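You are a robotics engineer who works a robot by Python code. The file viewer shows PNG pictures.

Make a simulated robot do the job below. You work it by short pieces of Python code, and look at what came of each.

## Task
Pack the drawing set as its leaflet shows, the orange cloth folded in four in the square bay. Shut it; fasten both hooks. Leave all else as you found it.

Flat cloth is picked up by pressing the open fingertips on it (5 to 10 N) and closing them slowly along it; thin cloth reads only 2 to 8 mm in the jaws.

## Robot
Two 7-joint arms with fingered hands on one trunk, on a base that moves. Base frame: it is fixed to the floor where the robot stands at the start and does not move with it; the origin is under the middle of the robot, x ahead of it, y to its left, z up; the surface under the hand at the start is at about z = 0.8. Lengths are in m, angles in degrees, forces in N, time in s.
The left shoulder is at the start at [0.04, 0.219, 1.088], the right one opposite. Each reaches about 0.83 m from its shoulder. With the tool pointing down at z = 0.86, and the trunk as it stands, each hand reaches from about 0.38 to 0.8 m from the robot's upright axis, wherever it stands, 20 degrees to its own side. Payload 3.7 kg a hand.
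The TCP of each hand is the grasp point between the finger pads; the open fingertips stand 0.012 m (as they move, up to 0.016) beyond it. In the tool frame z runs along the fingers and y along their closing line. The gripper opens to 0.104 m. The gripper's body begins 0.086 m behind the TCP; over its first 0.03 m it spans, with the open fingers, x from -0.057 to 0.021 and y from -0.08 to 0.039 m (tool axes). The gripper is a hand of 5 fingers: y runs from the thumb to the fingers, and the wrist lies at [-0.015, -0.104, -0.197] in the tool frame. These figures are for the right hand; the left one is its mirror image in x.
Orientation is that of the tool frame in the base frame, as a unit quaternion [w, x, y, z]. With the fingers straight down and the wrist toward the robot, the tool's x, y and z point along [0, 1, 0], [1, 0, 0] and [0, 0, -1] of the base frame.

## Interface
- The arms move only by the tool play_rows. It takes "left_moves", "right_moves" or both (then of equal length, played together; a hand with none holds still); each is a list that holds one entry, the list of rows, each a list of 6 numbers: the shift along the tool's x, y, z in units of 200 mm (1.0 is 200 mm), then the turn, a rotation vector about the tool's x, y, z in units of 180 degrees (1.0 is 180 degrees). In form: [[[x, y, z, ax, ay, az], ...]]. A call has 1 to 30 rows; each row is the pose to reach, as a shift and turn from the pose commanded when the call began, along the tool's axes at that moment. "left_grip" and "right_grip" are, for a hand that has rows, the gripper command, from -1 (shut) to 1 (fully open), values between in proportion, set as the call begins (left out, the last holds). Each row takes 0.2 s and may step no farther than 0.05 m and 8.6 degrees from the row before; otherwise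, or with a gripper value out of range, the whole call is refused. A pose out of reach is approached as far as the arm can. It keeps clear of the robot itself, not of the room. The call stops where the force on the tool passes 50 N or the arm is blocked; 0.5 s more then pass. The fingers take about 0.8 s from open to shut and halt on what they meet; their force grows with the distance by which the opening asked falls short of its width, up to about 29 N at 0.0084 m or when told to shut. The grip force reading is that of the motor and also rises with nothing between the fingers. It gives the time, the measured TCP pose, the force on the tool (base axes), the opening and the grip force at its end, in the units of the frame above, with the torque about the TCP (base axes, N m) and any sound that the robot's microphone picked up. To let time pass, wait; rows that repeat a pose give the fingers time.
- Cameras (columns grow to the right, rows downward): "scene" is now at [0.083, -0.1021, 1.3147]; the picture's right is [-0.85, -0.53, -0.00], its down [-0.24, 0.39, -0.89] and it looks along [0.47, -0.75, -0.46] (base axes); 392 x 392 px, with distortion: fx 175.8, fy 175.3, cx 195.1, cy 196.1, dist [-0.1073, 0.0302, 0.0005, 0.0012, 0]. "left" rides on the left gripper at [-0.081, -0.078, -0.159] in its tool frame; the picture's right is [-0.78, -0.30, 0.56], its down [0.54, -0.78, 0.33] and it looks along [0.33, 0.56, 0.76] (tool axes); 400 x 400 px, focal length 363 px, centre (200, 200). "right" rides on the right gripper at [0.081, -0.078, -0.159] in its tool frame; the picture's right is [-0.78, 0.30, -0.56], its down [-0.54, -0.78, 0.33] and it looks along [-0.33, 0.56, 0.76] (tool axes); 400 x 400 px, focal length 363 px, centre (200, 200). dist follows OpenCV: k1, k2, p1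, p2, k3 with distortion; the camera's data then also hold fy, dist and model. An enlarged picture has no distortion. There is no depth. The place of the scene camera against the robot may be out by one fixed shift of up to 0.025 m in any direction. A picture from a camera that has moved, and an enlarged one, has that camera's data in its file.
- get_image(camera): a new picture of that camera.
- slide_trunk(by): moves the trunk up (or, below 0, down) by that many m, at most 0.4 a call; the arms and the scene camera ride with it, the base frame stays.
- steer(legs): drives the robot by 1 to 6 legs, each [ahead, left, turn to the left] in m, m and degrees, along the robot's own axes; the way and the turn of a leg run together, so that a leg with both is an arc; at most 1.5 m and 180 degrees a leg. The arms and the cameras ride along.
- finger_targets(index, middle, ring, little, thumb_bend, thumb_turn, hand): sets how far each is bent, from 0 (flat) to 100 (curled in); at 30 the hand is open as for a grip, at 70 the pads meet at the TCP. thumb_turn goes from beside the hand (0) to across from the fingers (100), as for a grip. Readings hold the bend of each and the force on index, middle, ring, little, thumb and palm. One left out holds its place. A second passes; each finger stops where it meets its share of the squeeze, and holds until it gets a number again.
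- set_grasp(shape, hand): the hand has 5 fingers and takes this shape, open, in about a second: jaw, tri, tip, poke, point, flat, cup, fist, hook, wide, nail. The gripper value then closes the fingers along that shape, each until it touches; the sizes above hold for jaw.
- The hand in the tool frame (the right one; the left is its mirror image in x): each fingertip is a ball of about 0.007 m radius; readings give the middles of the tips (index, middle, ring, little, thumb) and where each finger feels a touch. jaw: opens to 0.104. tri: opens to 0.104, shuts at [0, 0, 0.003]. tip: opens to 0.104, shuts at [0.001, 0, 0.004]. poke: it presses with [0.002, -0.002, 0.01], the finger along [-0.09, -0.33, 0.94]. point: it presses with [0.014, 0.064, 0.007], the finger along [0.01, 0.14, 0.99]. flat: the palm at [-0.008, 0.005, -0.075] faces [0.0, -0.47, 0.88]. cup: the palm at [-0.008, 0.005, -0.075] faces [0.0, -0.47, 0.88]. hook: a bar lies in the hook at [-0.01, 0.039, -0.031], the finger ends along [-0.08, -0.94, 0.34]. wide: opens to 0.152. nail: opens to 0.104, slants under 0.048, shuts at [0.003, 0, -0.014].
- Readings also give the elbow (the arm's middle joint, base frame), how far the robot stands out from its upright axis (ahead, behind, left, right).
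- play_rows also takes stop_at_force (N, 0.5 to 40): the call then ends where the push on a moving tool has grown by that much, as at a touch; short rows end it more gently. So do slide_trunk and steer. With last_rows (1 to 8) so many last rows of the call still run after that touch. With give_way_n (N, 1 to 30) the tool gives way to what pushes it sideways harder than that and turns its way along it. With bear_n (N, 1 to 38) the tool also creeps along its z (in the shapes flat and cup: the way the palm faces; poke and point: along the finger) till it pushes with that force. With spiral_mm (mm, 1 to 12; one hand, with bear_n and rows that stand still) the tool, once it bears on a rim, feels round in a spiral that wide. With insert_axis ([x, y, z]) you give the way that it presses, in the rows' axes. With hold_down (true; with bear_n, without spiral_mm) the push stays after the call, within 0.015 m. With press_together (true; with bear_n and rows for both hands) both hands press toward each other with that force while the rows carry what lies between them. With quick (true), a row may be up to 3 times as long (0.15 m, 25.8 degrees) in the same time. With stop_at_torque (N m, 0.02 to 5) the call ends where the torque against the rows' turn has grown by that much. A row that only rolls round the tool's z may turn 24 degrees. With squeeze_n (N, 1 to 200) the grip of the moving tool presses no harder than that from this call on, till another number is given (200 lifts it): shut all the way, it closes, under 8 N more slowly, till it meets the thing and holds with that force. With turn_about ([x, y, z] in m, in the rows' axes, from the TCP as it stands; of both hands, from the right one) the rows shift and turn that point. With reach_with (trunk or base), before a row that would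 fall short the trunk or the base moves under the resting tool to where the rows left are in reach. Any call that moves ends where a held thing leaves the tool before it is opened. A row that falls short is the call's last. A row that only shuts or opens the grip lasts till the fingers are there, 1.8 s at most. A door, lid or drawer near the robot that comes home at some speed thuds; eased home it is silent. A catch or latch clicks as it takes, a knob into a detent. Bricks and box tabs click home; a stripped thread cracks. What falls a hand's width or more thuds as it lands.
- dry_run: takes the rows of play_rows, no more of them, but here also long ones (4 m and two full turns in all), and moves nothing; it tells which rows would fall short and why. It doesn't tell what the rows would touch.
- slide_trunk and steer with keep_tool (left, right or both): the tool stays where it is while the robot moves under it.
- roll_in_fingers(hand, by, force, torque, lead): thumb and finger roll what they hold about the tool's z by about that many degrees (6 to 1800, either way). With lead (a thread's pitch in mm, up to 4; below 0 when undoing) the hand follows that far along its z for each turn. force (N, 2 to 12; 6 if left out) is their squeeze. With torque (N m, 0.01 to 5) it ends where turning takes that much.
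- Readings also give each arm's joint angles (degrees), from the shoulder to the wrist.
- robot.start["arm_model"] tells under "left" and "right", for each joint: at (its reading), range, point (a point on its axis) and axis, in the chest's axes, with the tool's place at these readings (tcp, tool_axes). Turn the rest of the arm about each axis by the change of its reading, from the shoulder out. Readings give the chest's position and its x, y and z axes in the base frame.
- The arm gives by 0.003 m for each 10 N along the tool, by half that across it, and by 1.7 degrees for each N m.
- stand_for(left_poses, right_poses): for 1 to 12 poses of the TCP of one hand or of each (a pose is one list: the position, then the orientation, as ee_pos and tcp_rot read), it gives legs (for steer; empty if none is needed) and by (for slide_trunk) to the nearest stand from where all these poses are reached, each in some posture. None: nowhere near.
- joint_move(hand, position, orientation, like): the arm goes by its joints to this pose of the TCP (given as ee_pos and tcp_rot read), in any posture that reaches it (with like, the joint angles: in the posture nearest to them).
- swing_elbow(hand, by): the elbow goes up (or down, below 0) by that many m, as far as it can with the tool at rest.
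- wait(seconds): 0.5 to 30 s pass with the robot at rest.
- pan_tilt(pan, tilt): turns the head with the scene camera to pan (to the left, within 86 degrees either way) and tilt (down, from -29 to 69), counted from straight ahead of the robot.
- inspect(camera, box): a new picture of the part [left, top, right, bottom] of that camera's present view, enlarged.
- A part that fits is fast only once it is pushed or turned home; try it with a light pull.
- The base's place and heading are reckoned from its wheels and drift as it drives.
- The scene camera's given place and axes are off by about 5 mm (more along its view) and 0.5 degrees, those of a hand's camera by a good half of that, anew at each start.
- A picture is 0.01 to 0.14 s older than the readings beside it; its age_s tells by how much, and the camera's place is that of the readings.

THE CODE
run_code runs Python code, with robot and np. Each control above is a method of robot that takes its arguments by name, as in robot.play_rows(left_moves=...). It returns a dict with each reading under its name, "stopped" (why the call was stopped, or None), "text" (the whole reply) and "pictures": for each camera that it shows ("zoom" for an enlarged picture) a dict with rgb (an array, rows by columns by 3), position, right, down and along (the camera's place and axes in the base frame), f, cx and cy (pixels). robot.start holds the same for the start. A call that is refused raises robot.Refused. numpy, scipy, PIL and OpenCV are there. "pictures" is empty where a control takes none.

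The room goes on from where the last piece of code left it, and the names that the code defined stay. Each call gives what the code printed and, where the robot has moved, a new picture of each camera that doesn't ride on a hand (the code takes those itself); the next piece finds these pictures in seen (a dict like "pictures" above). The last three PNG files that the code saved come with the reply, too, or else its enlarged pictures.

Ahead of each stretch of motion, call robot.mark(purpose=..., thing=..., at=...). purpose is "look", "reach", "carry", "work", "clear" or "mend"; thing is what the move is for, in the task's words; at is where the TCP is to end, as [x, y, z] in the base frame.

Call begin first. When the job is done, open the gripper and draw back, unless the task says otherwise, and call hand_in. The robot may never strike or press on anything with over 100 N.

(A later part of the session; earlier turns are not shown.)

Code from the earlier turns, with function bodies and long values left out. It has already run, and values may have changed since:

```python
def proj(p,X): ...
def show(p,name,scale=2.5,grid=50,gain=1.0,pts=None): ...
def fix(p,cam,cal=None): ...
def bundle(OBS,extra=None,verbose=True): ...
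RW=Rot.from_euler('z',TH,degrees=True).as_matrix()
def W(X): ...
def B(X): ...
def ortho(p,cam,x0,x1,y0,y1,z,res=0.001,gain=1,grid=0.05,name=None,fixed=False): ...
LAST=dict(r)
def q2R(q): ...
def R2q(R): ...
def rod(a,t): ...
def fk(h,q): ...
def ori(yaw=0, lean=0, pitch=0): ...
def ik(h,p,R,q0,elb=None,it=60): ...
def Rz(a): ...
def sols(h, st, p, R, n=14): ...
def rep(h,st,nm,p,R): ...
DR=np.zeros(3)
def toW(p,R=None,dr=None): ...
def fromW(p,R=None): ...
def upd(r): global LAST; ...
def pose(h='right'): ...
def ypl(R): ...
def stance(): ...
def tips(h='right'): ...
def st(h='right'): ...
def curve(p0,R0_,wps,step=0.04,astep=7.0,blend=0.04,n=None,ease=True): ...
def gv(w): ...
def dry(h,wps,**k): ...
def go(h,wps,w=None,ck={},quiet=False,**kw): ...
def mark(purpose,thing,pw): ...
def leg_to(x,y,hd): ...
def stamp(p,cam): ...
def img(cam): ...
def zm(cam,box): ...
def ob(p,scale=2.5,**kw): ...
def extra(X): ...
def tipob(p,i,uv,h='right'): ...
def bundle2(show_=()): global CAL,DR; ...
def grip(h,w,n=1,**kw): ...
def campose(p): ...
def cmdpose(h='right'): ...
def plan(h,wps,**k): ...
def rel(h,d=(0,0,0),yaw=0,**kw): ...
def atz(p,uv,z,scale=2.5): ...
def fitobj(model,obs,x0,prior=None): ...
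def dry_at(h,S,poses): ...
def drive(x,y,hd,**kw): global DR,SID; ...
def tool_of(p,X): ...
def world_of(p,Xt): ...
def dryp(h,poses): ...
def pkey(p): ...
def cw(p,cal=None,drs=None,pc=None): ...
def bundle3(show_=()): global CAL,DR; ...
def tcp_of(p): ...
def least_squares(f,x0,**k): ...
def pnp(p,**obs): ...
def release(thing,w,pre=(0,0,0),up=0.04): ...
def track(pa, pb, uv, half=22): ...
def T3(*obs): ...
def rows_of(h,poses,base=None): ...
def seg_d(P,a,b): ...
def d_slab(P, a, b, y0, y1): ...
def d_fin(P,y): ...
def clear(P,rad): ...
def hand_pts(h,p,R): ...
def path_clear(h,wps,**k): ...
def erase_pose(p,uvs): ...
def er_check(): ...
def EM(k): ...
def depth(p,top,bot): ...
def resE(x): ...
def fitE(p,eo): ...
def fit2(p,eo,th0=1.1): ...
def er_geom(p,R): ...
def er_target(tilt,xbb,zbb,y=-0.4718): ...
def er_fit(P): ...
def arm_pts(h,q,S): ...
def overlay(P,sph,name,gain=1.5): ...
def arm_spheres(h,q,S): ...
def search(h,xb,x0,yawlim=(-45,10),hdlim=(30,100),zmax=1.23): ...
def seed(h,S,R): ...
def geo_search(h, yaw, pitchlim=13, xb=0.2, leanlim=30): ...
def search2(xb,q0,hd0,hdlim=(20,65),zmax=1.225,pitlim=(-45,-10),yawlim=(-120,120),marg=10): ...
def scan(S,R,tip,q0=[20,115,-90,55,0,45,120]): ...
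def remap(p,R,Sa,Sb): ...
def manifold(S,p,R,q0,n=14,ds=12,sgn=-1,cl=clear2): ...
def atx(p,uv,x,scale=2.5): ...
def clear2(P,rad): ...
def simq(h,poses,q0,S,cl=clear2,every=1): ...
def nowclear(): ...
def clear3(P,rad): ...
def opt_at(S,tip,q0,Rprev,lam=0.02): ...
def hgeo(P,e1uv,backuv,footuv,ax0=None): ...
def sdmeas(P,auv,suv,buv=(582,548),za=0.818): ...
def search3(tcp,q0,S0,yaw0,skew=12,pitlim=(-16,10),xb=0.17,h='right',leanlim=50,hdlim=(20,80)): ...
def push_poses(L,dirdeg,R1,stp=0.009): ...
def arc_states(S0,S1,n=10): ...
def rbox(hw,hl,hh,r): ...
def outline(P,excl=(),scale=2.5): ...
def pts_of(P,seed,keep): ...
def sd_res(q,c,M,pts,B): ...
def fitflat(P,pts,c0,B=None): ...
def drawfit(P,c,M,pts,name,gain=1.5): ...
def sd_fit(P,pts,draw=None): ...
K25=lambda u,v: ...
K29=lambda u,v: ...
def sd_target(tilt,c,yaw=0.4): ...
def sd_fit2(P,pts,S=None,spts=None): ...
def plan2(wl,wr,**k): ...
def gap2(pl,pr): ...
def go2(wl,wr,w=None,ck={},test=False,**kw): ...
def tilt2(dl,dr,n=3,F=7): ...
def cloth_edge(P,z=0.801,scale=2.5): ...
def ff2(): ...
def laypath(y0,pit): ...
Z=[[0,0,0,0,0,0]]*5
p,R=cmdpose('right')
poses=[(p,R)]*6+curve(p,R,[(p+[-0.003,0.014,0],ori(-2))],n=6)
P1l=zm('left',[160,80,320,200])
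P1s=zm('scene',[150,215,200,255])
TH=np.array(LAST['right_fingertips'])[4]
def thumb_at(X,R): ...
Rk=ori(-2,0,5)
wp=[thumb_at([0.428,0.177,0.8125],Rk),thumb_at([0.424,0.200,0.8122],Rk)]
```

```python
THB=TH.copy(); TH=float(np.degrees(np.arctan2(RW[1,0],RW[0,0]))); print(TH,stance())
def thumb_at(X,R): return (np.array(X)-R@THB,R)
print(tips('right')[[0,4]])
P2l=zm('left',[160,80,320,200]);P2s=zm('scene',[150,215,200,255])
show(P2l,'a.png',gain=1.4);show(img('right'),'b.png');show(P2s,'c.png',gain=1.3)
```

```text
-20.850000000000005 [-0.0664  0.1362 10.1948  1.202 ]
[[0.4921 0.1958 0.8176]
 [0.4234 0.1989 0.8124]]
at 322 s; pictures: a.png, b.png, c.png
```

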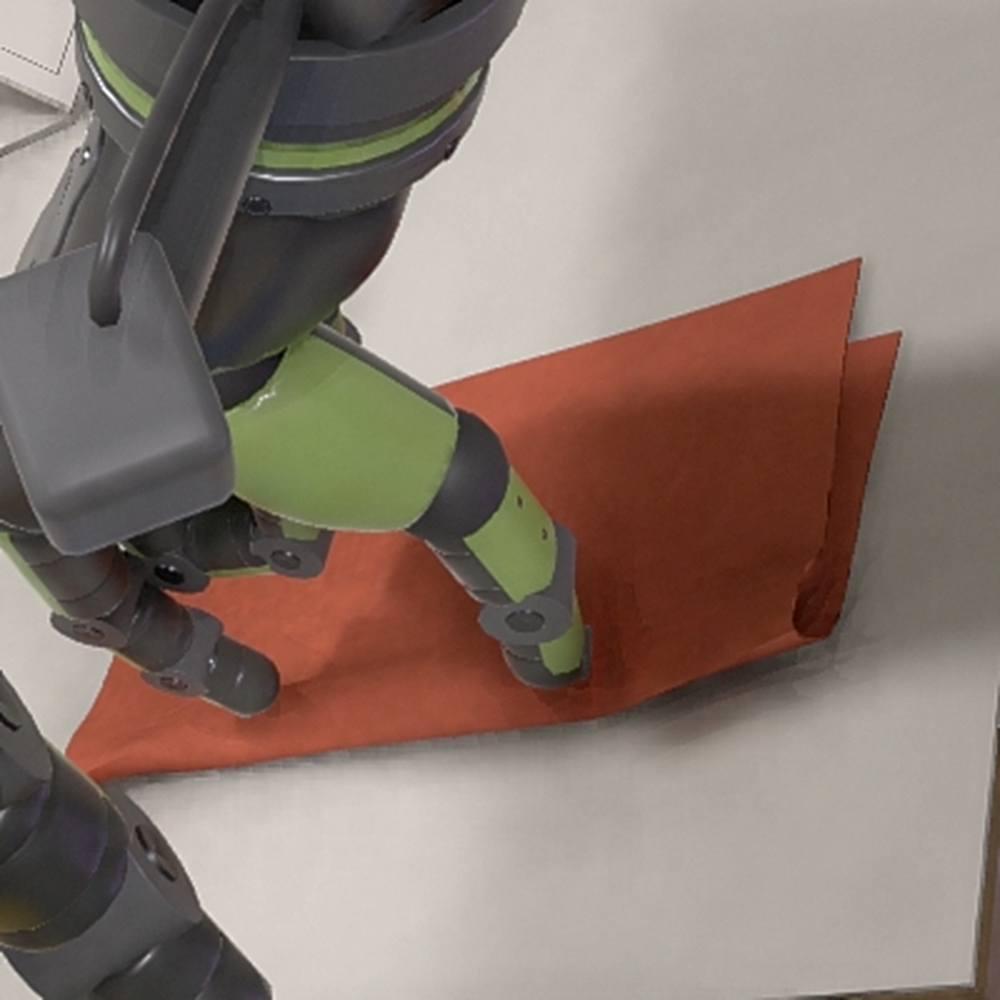

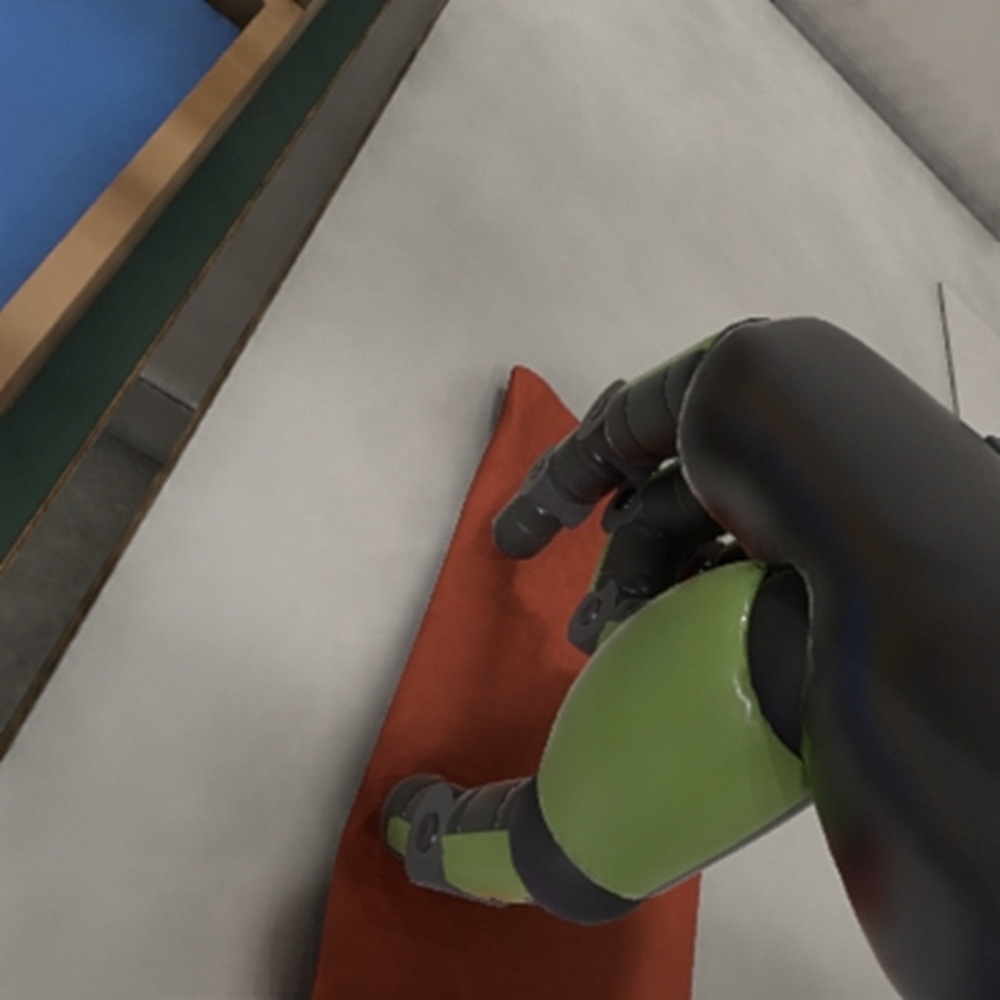

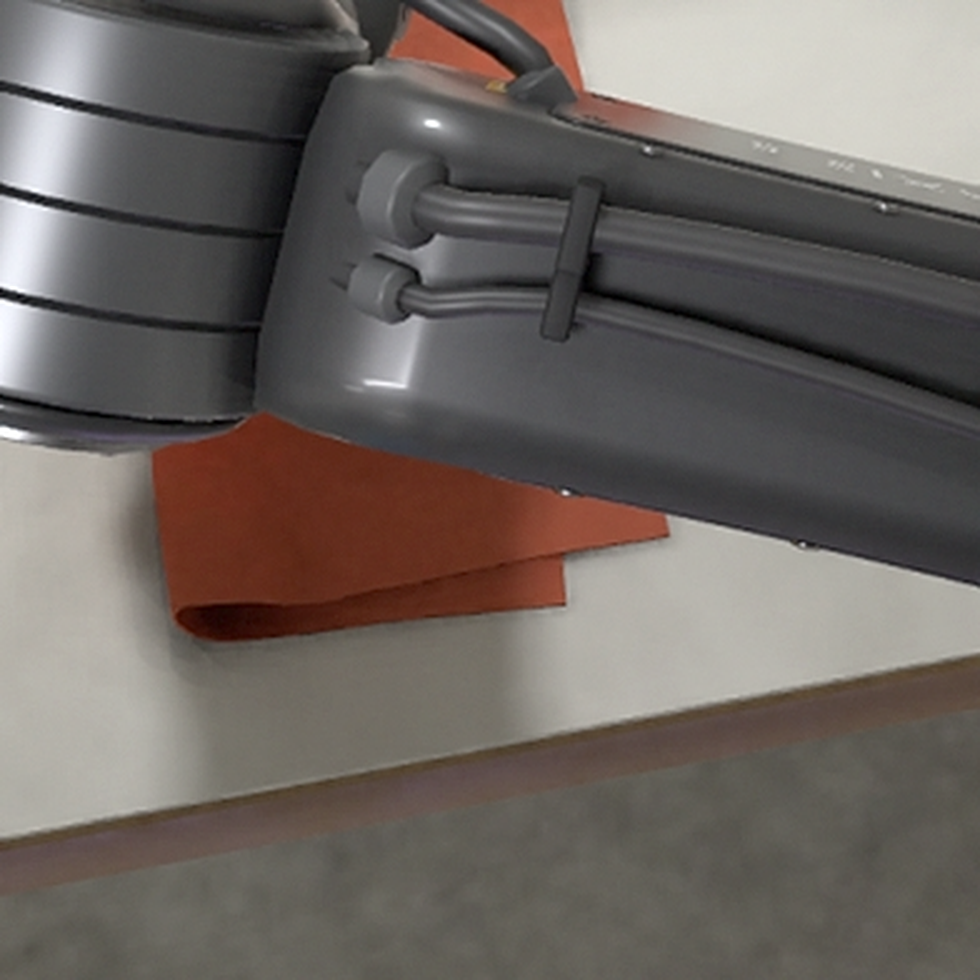

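```python
wp=[thumb_at([0.4235,0.2015,0.8106],Rk),thumb_at([0.4215,0.2135,0.8104],Rk)]
r=go('right',wp,ck=dict(step=0.004,astep=3,blend=0.001)); print(tips('right')[[0,4]])
P2l=zm('left',[160,80,320,200]);P2s=zm('scene',[150,215,200,255])
show(P2l,'a.png',gain=1.4);show(img('right'),'b.png');show(P2s,'c.png',gain=1.3)
```

```text
t 324.1 stop None | right p [0.4552 0.2113 0.8174] ypl [-1.9  0.3  5.1] F [ 0.4 -0.1 -0.9] w 0.0536 gf 0.0 ff [0.1, 0.0, 0.0, 0.0, 0.1, 0.1]
   q [39.6, 9.4, -60.4, 88.6, -1.0, -86.6, 69.6] elbow [ 0.223 -0.07   0.965] stance [-0.066  0.136 10.195  1.202]
   extra {"right joints allow a turn about the tool's z of": [70.0, -150.0]}
[[0.4899 0.2095 0.8167]
 [0.4211 0.2125 0.8114]]
at 324 s; pictures: scene, a.png, b.png, c.png
```

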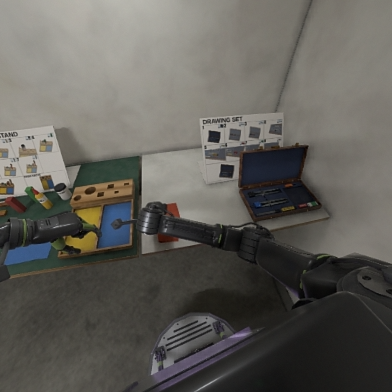

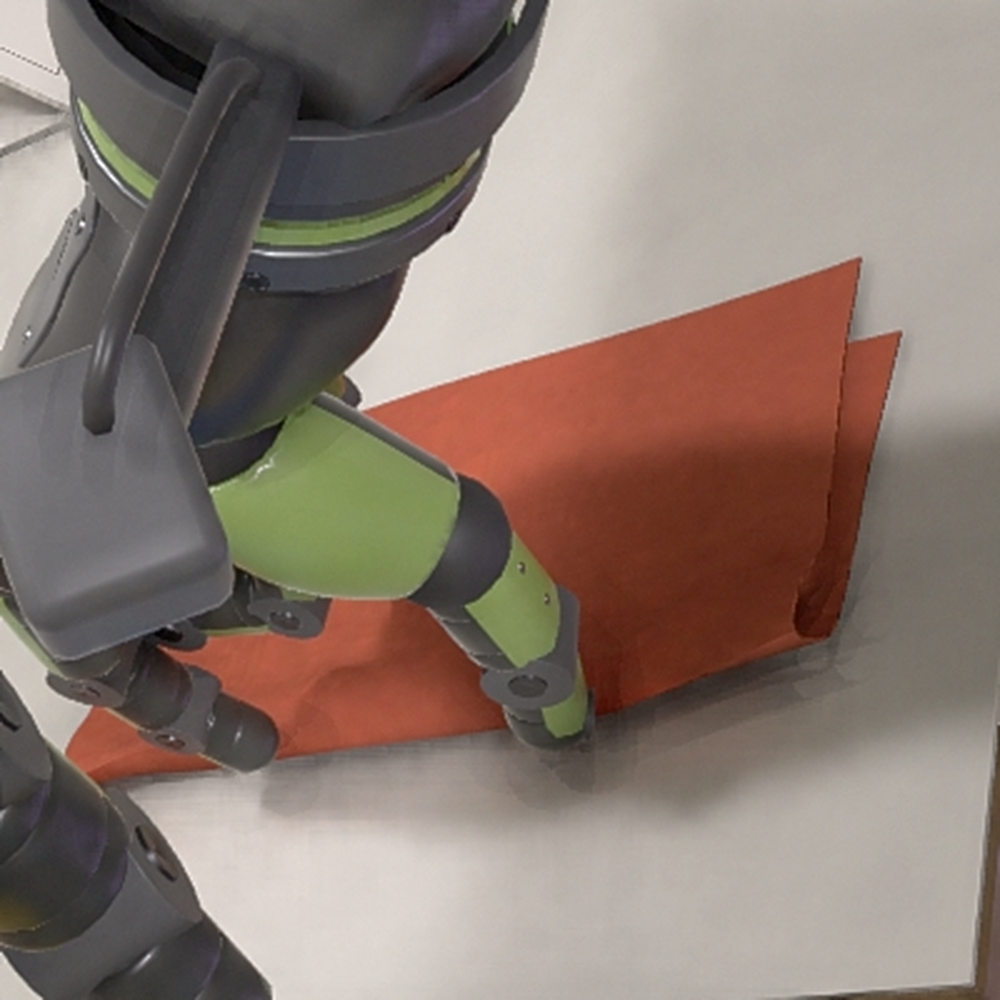

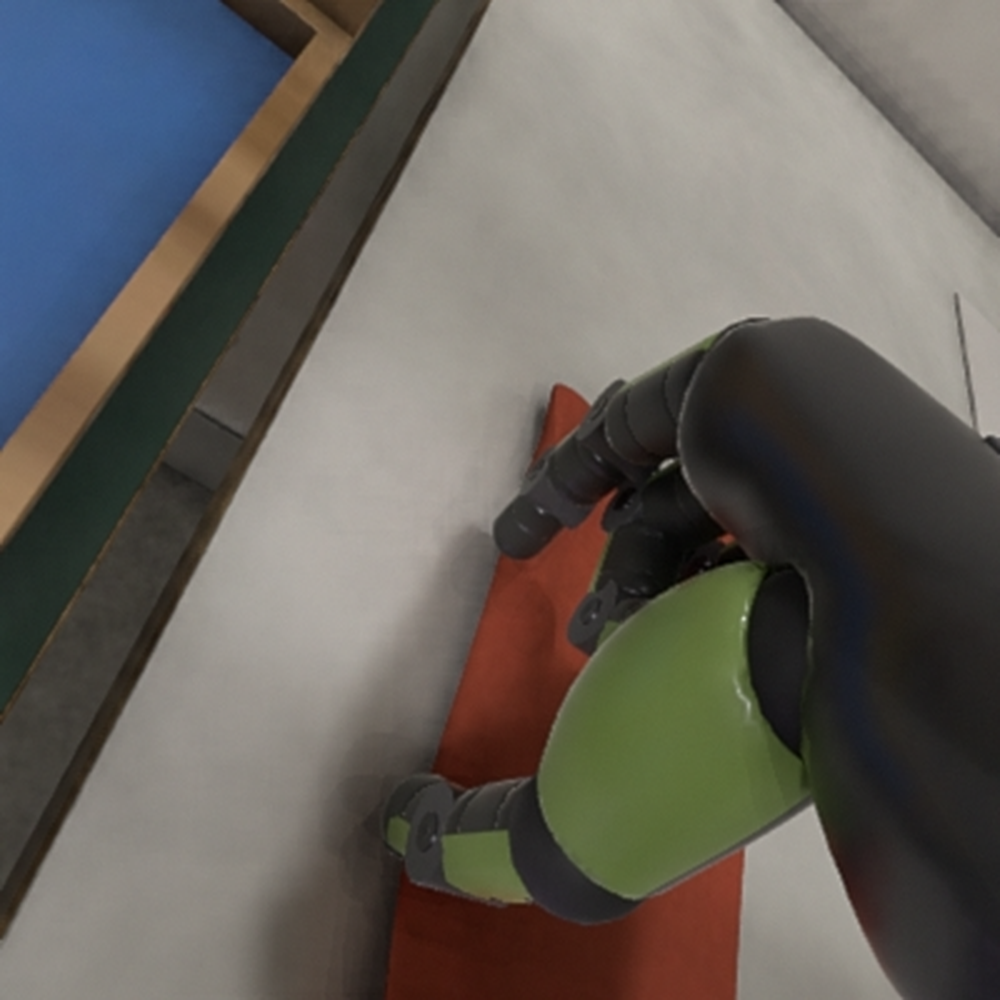

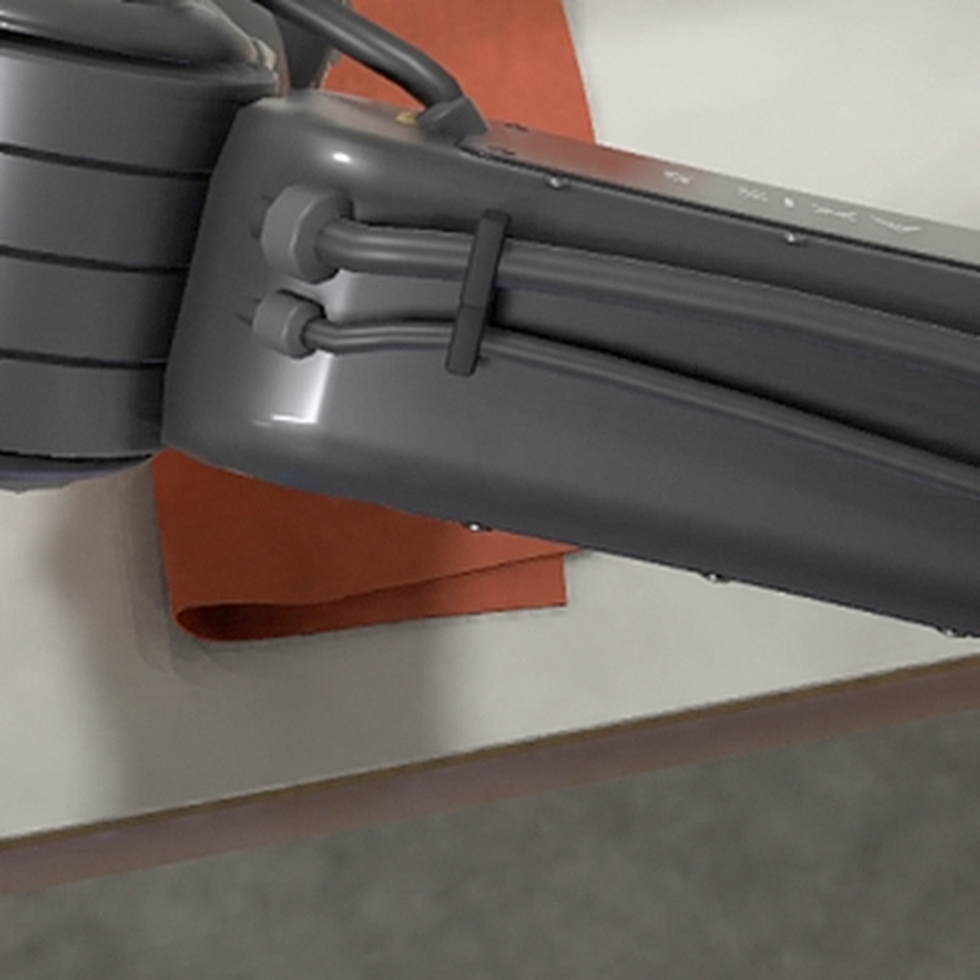

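```python
pts=dict(T=(861,258),B=(901,331),X=(847,343),t2=(838,450),t3=(828,540),b2=(870,480),b3=(845,590),cr=(830,636))
for n,uv in pts.items(): print(n,atz(P2l,uv,0.802))
for n,uv in dict(B=(565,605),X=(563,554),t3=(310,602),b2=(400,622),b3=(250,640),cr=(173,615)).items(): print('S',n,atz(P2s,uv,0.802))
print(atz(P1s,(669,534),0.802))
# check of the left camera against the known right thumb tip
show(P2l,'a.png',gain=1.4,pts=None)
print((proj(cw(P2l),tips('right')[4])+0.5)*2.5,(proj(cw(P2l),tips('right')[0])+0.5)*2.5)
```

```text
T [0.3751 0.1104 0.802 ]
B [0.3645 0.1325 0.802 ]
X [0.3755 0.1317 0.802 ]
t2 [0.3742 0.1579 0.802 ]
t3 [0.3736 0.1788 0.802 ]
b2 [0.3668 0.167  0.802 ]
b3 [0.3689 0.191  0.802 ]
cr [0.3706 0.2006 0.802 ]
S B [0.363  0.1347 0.802 ]
S X [0.3739 0.1336 0.802 ]
S t3 [0.3736 0.1831 0.802 ]
S b2 [0.3659 0.1664 0.802 ]
S b3 [0.3679 0.1951 0.802 ]
S cr [0.3761 0.2093 0.802 ]
[0.3741 0.1124 0.802 ]
[551.3498 711.2526] [255.2691 737.4475]
at 324 s; pictures: a.png
```

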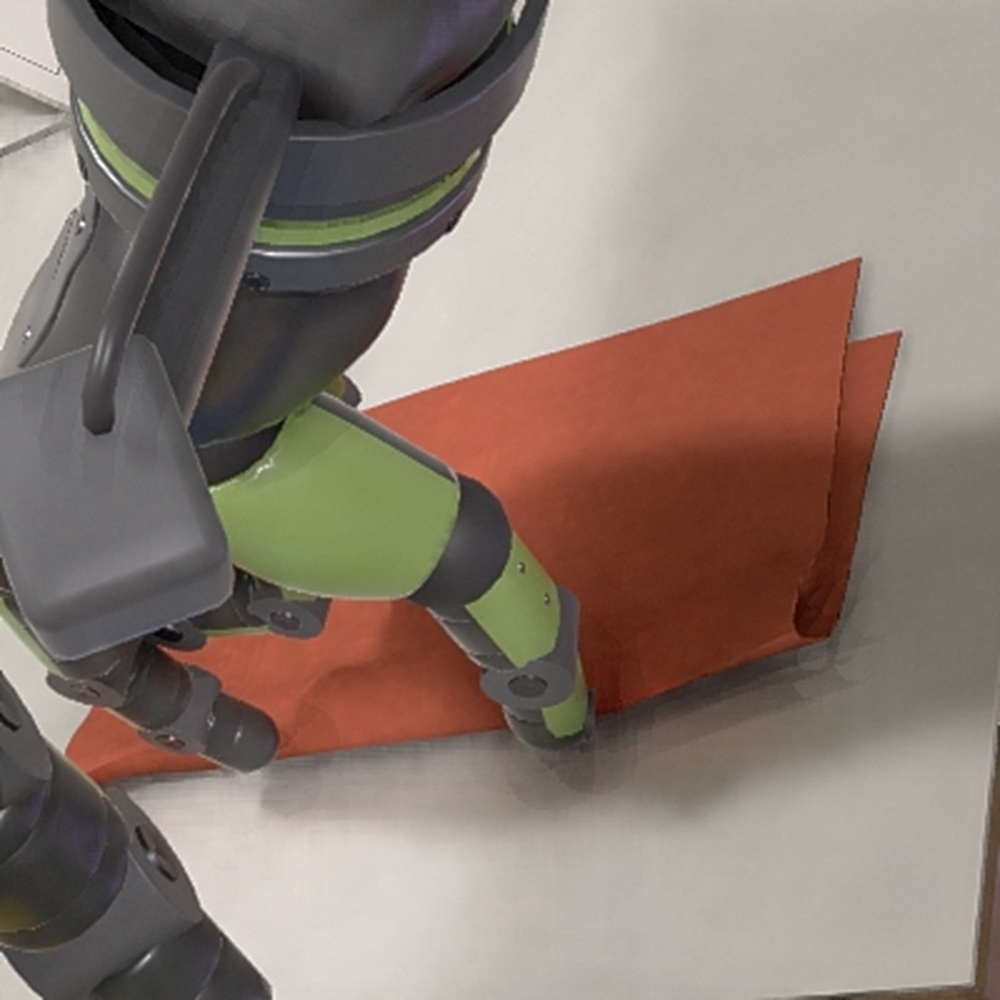

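```python
pin=np.array([0.3665,0.141,0.8085]);Rp=ori(72,0,2.5)
thb=np.array([0.0,-0.0235,0.0032])
gp=pin-Rp@thb;print(gp)
p,R=pose('right')
wp=[(p+[-0.015,-0.008,0.02],ori(10,0,4)),(gp+[0.008,0.005,0.024],ori(62,0,3)),(gp+[0,0,0.007],Rp)]
dry('right',wp)
ps=curve(*cmdpose('right'),wp);print(gap2([pose('left')]*len(ps),ps))
mark('work','orange cloth',gp)
r=go('right',wp,w=0.029);print(tips('right')[[0,4]],LAST['right_bend'])
P3l=zm('left',[240,70,340,170]);P3s=zm('scene',[150,215,200,255]);P3r=img('right')
tt=tips('right')[[0,4]].copy();tt[:,2]=0.802
show(cw(P3l),'a.png',gain=1.4,pts=tt);show(cw(P3r),'b.png',pts=tt,gain=1.3);show(cw(P3s),'c.png',gain=1.3,pts=tt)
```

```text
[0.3737 0.1632 0.8127]
13 rows: every row is in reach
0.03
t 327.2 stop None | right p [0.3742 0.1616 0.8205] ypl [71.9 -0.1  2.6] F [-0.   0.1  0. ] w 0.0294 gf 0.0 ff [0.0, 0.1, 0.0, 0.0, 0.0, 0.1]
   q [46.6, 38.5, -69.7, 103.7, 58.2, -49.3, -3.4] elbow [ 0.232 -0.218  1.03 ] stance [-0.066  0.136 10.195  1.202]
   extra {"right joints allow a turn about the tool's z of": [110.0, -170.0]}
[[0.381  0.1815 0.8176]
 [0.3672 0.1395 0.8159]] [59.0, 93.0, 95.0, 96.0, 59.0, 100.0]
at 327 s; pictures: scene, a.png, b.png, c.png
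```

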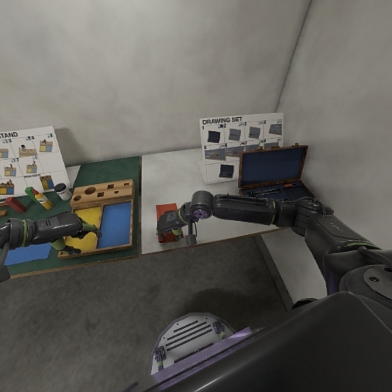

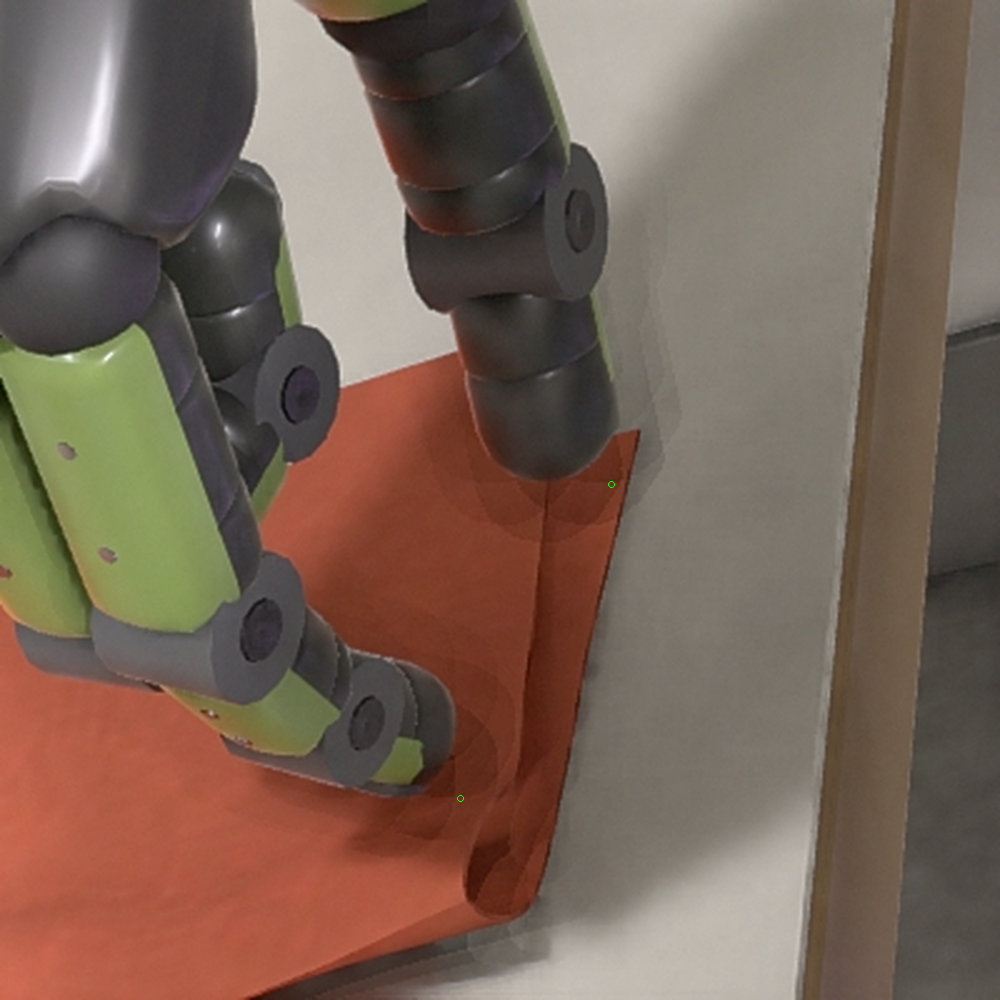

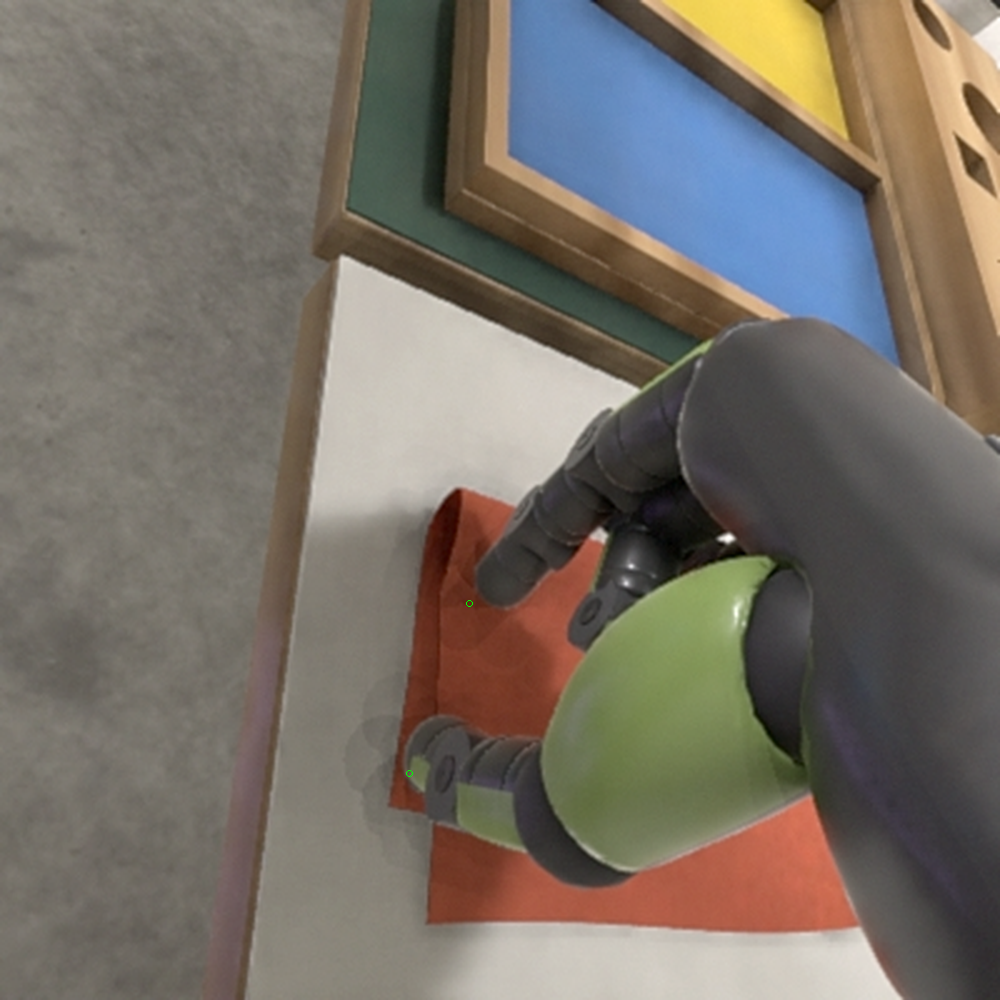

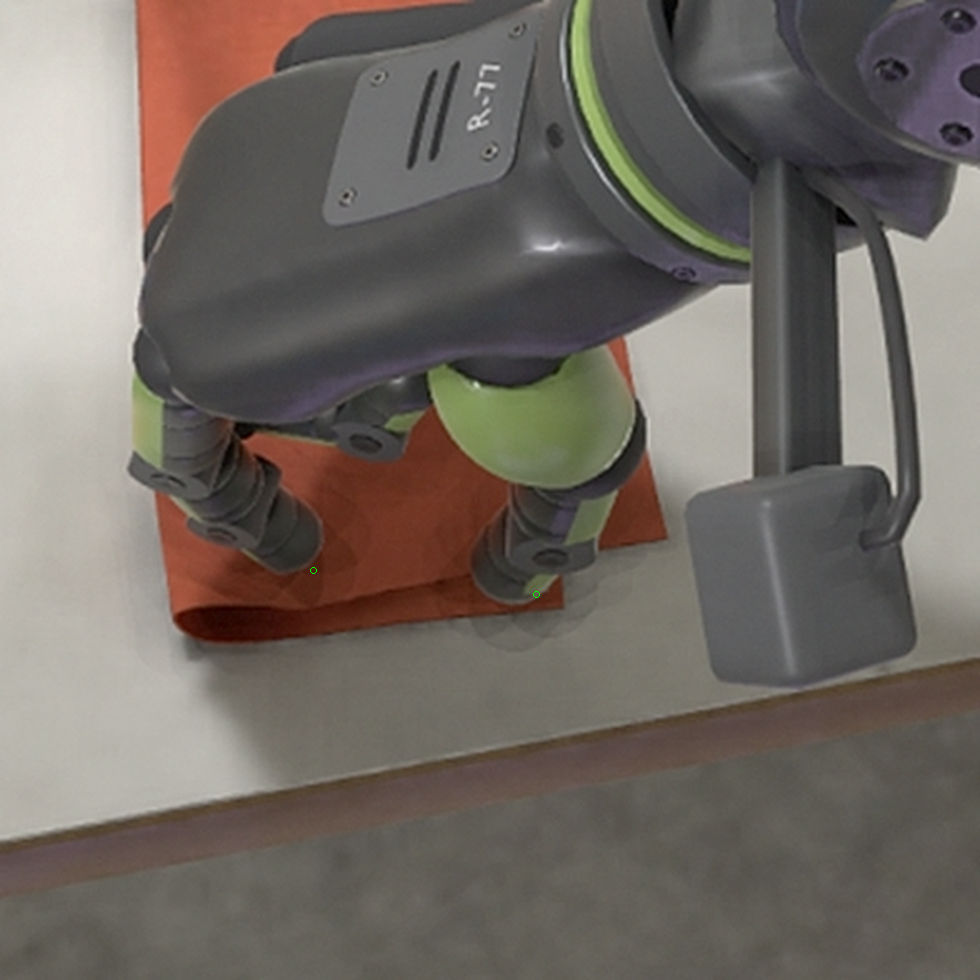

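```python
Z=[[0,0,0,0,0,0]]*6
r=upd(robot.play_rows(right_moves=[Z],bear_n=5)); st('right'); print(tips('right')[[0,4]],LAST.get('right_touch'))
def bal(h='right'):
    p,R=pose(h);Wm=Rz(DR[2])@RW.T
    F=R.T@(Wm@np.array(LAST[h+'_wrist_force']));M=R.T@(Wm@np.array(LAST[h+'_wrist_torque']))
    ft=np.array(LAST[h+'_fingertips']);yi,yt=ft[0][1],ft[4][1];N=-F[2]
    # Mx = y*Fz - z*Fy
    Ni=(-(M[0]+0.011*F[1])-N*yt)/(yi-yt)
    print('N',round(N,1),'index',round(Ni,1),'thumb',round(N-Ni,1),'Fy',round(F[1],1),'on table',np.array(LAST[h+'_finger forces'])[[0,4]])
bal()
P3l=zm('left',[240,70,340,170]);P3r=img('right')
show(P3l,'a.png',gain=1.4);show(P3r,'b.png',gain=1.3)
```

```text
t 328.5 stop None | right p [0.3734 0.1636 0.812 ] ypl [71.8  0.   2.7] F [ 0.  -0.9  6.5] w 0.0294 gf 0.1 ff [0.0, 0.0, 0.0, 0.0, 3.7, 0.0]
   q [46.0, 38.0, -69.9, 102.5, 57.9, -48.5, -4.0] elbow [ 0.231 -0.217  1.025] stance [-0.066  0.136 10.195  1.203]
   extra {'left_mean force': [-0.01, 0.2, 0.05], 'right_mean force': [-0.15, -0.03, 1.37], 'right_touch': [None, None, None, None, [0.0023, -0.0262, 0.0126]], "right joints allow a turn about the tool's z of": [120.0, -170.0]}
[[0.3803 0.1836 0.8091]
 [0.3664 0.1416 0.8074]] [None, None, None, None, [0.0023, -0.0262, 0.0126]]
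N 6.5 index -0.2 thumb 6.8 Fy -0.6 on table [0.  3.7]
at 329 s; pictures: scene, a.png, b.png
```

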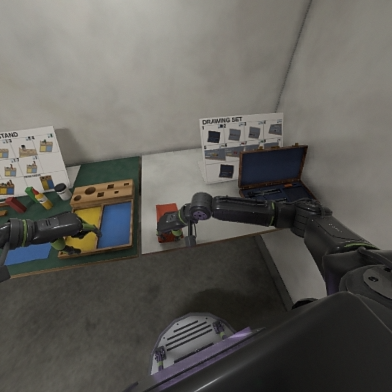

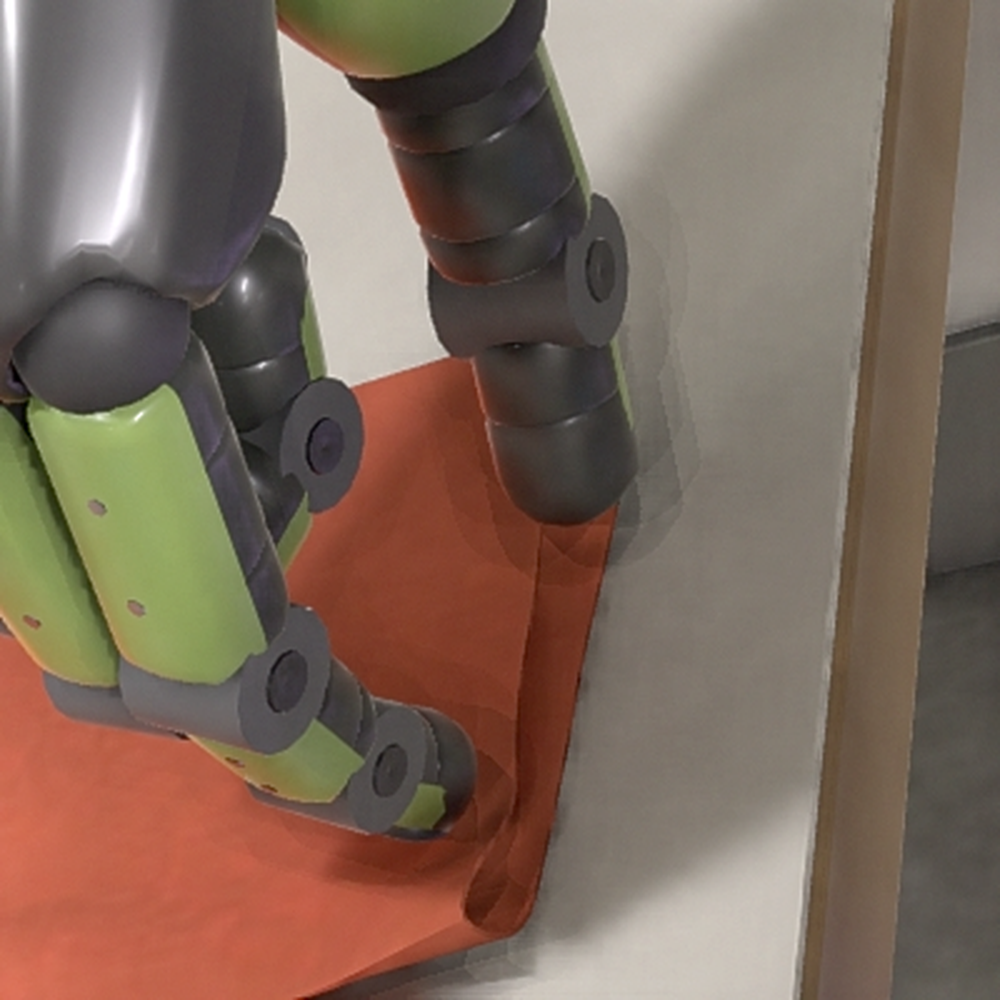

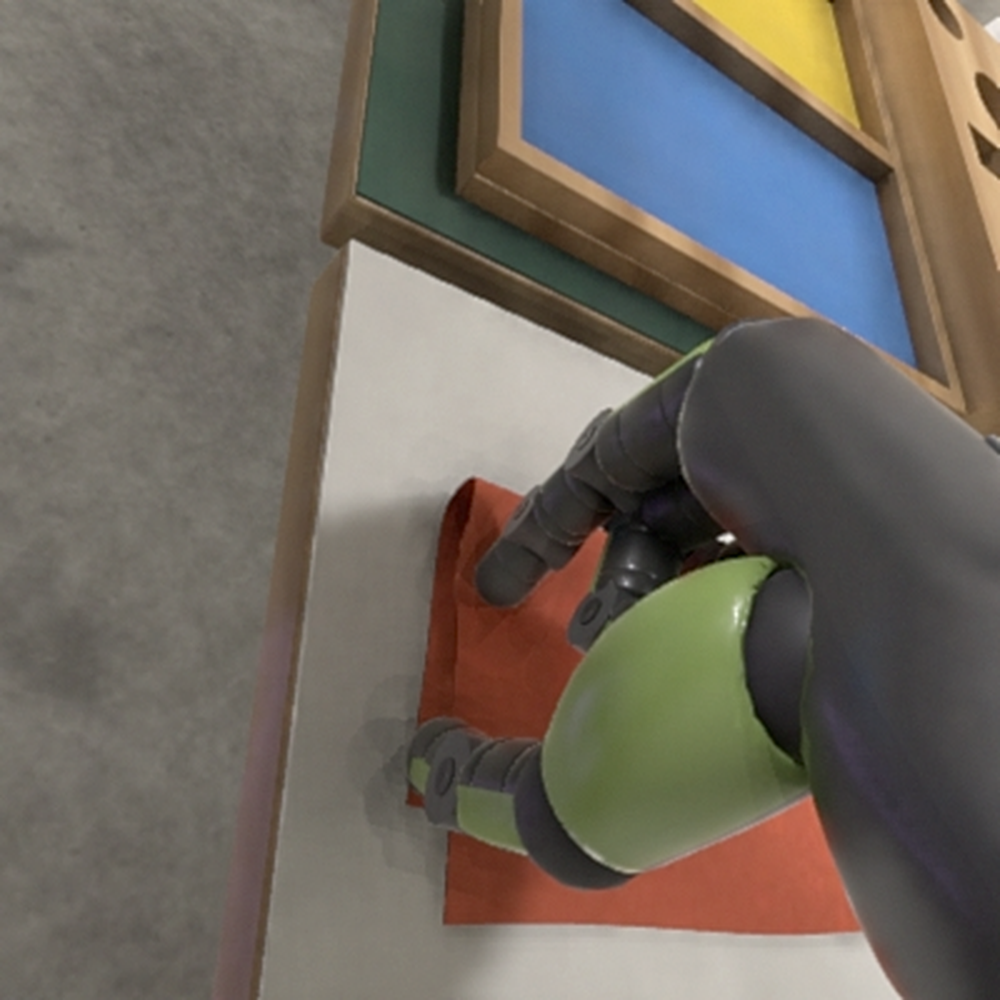

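```python
p,R=cmdpose('right');thb=np.array(LAST['right_fingertips'])[4]+[0,0,0.007]
Rn=ori(72,0,0.6);pn=p+R@thb-Rn@thb
poses=curve(p,R,[(pn,Rn)],n=2)+[(pn,Rn)]*2
r=upd(robot.play_rows(right_moves=[rows_of('right',poses)],bear_n=6)); st('right'); print(tips('right')[[0,4]],LAST.get('right_touch'));bal()
```

```text
t 329.8 stop None | right p [0.3743 0.1647 0.8127] ypl [71.8 -0.   0.5] F [-0.9 -1.   6. ] w 0.0263 gf 0.0 ff [0.1, 0.1, 0.0, 0.0, 3.6, 0.0]
   q [47.2, 36.8, -70.4, 101.8, 57.7, -51.1, -3.1] elbow [ 0.237 -0.211  1.028] stance [-0.066  0.136 10.195  1.203]
   extra {'left_mean force': [0.12, -0.01, 0.04], 'right_mean force': [-0.3, -0.78, 5.05], 'right_touch': [None, None, None, None, [0.0042, -0.0258, 0.0132]], "right joints allow a turn about the tool's z of": [110.0, -170.0]}
[[0.3811 0.1845 0.809 ]
 [0.3672 0.1436 0.8083]] [None, None, None, None, [0.0042, -0.0258, 0.0132]]
N 6.0 index 0.1 thumb 5.9 Fy -1.2 on table [0.1 3.6]
at 330 s; pictures: scene
```

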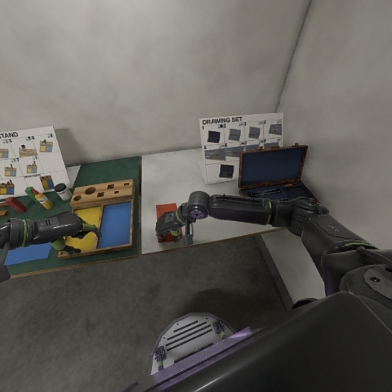

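```python
p,R=cmdpose('right');thb=np.array(LAST['right_fingertips'])[4]+[0,0,0.007]
Rn=ori(72,0,-1.5);pn=p+R@thb-Rn@thb
poses=curve(p,R,[(pn,Rn)],n=2)+[(pn,Rn)]*1
r=upd(robot.play_rows(right_moves=[rows_of('right',poses)],bear_n=6)); st('right'); print(tips('right')[[0,4]],LAST.get('right_touch'),LAST['right_bend']);bal()
P3l=zm('left',[240,70,340,170]);show(P3l,'a.png',gain=1.4)
```

```text
t 331.0 stop None | right p [0.3757 0.1647 0.8117] ypl [71.8 -0.1 -1. ] F [1.2 0.4 5.3] w 0.0324 gf 10.6 ff [0.0, 0.0, 0.0, 0.0, 0.0, 0.0]
   q [48.0, 35.9, -70.7, 101.1, 57.8, -53.0, -2.7] elbow [ 0.238 -0.205  1.03 ] stance [-0.066  0.136 10.195  1.203]
   extra {"right joints allow a turn about the tool's z of": [110.0, -170.0]}
[[0.3822 0.1851 0.8088]
 [0.3698 0.144  0.809 ]] None [59.0, 93.0, 95.0, 96.0, 59.0, 100.0]
N 5.3 index 4.5 thumb 0.8 Fy 0.7 on table [0. 0.]
at 331 s; pictures: scene, a.png
```

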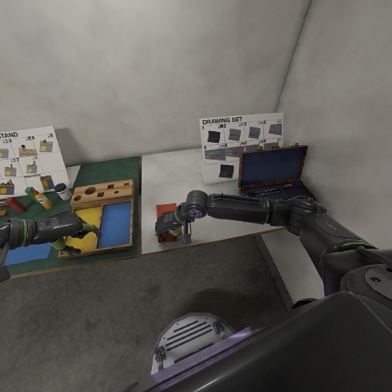

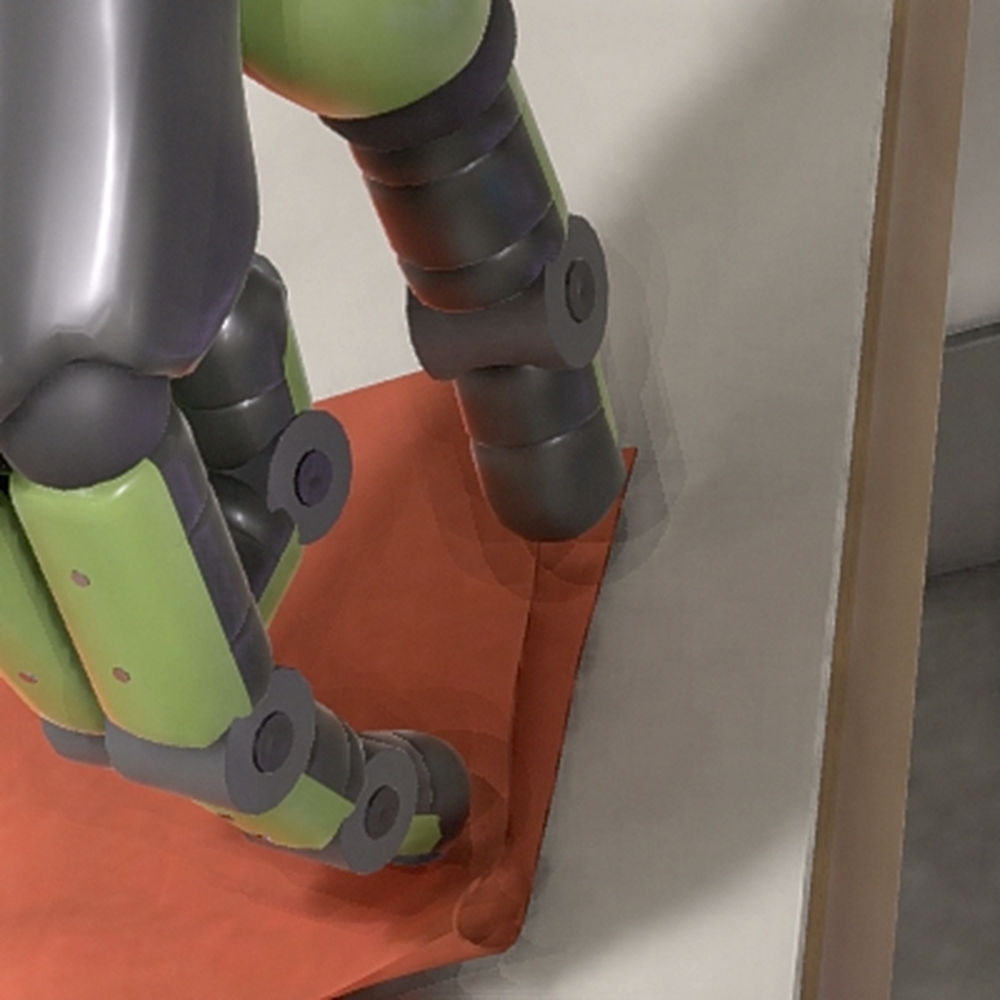

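```python
p,R=cmdpose('right');ix=np.array(LAST['right_fingertips'])[0]+[0,0,0.007]
print(ypl(R))
Rn=ori(72,0,-0.3);pn=p+R@ix-Rn@ix+[-0.0015,0,0]
poses=[(pn,Rn)]*3
r=upd(robot.play_rows(right_moves=[rows_of('right',poses)],bear_n=9)); st('right'); print(tips('right')[[0,4]],LAST.get('right_touch'),LAST['right_bend']);bal()
p,R=pose('right');Wm=Rz(DR[2])@RW.T;F=R.T@(Wm@np.array(LAST['right_wrist_force']));M=R.T@(Wm@np.array(LAST['right_wrist_torque']));ft=np.array(LAST['right_fingertips'])
Ni=(-(M[0]+0.011*F[1])+F[2]*ft[4][1])/(ft[0][1]-ft[4][1])
if Ni>0.8 and -F[2]-Ni>2:
    r=upd(robot.finger_targets(index=44,hand='right'));st('right');print(tips('right')[[0,4]],LAST.get('right_touch'),LAST['right_bend']);bal()
P3l=zm('left',[220,70,340,190]);show(P3l,'a.png',gain=1.4);show(img('right'),'b.png',gain=1.3)
```

```text
[71.979   0.0558 -1.4787]
t 331.8 stop stopped in row 2 (right hand): the held thing left the tool; the commanded pose is now the measured one | right p [0.3748 0.1645 0.8142] ypl [72.  -0.1 -0.8] F [-0.2 -1.7  6.5] w 0.0248 gf 0.1 ff [0.0, 0.0, 0.0, 0.0, 0.0, 0.1]
   q [47.9, 36.0, -70.5, 101.1, 57.9, -52.7, -2.8] elbow [ 0.241 -0.203  1.029] stance [-0.066  0.136 10.195  1.203]
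   extra {"right joints allow a turn about the tool's z of": [110.0, -170.0], 'stopped in row 2 (right hand)': 'the held thing left the tool; the commanded pose is now the measured one'}
[[0.3816 0.1858 0.809 ]
 [0.3671 0.1413 0.8105]] None [57.0, 93.0, 95.0, 96.0, 59.0, 100.0]
N 6.5 index 6.9 thumb -0.4 Fy -1.8 on table [0. 0.]
at 332 s; pictures: scene, a.png, b.png
```

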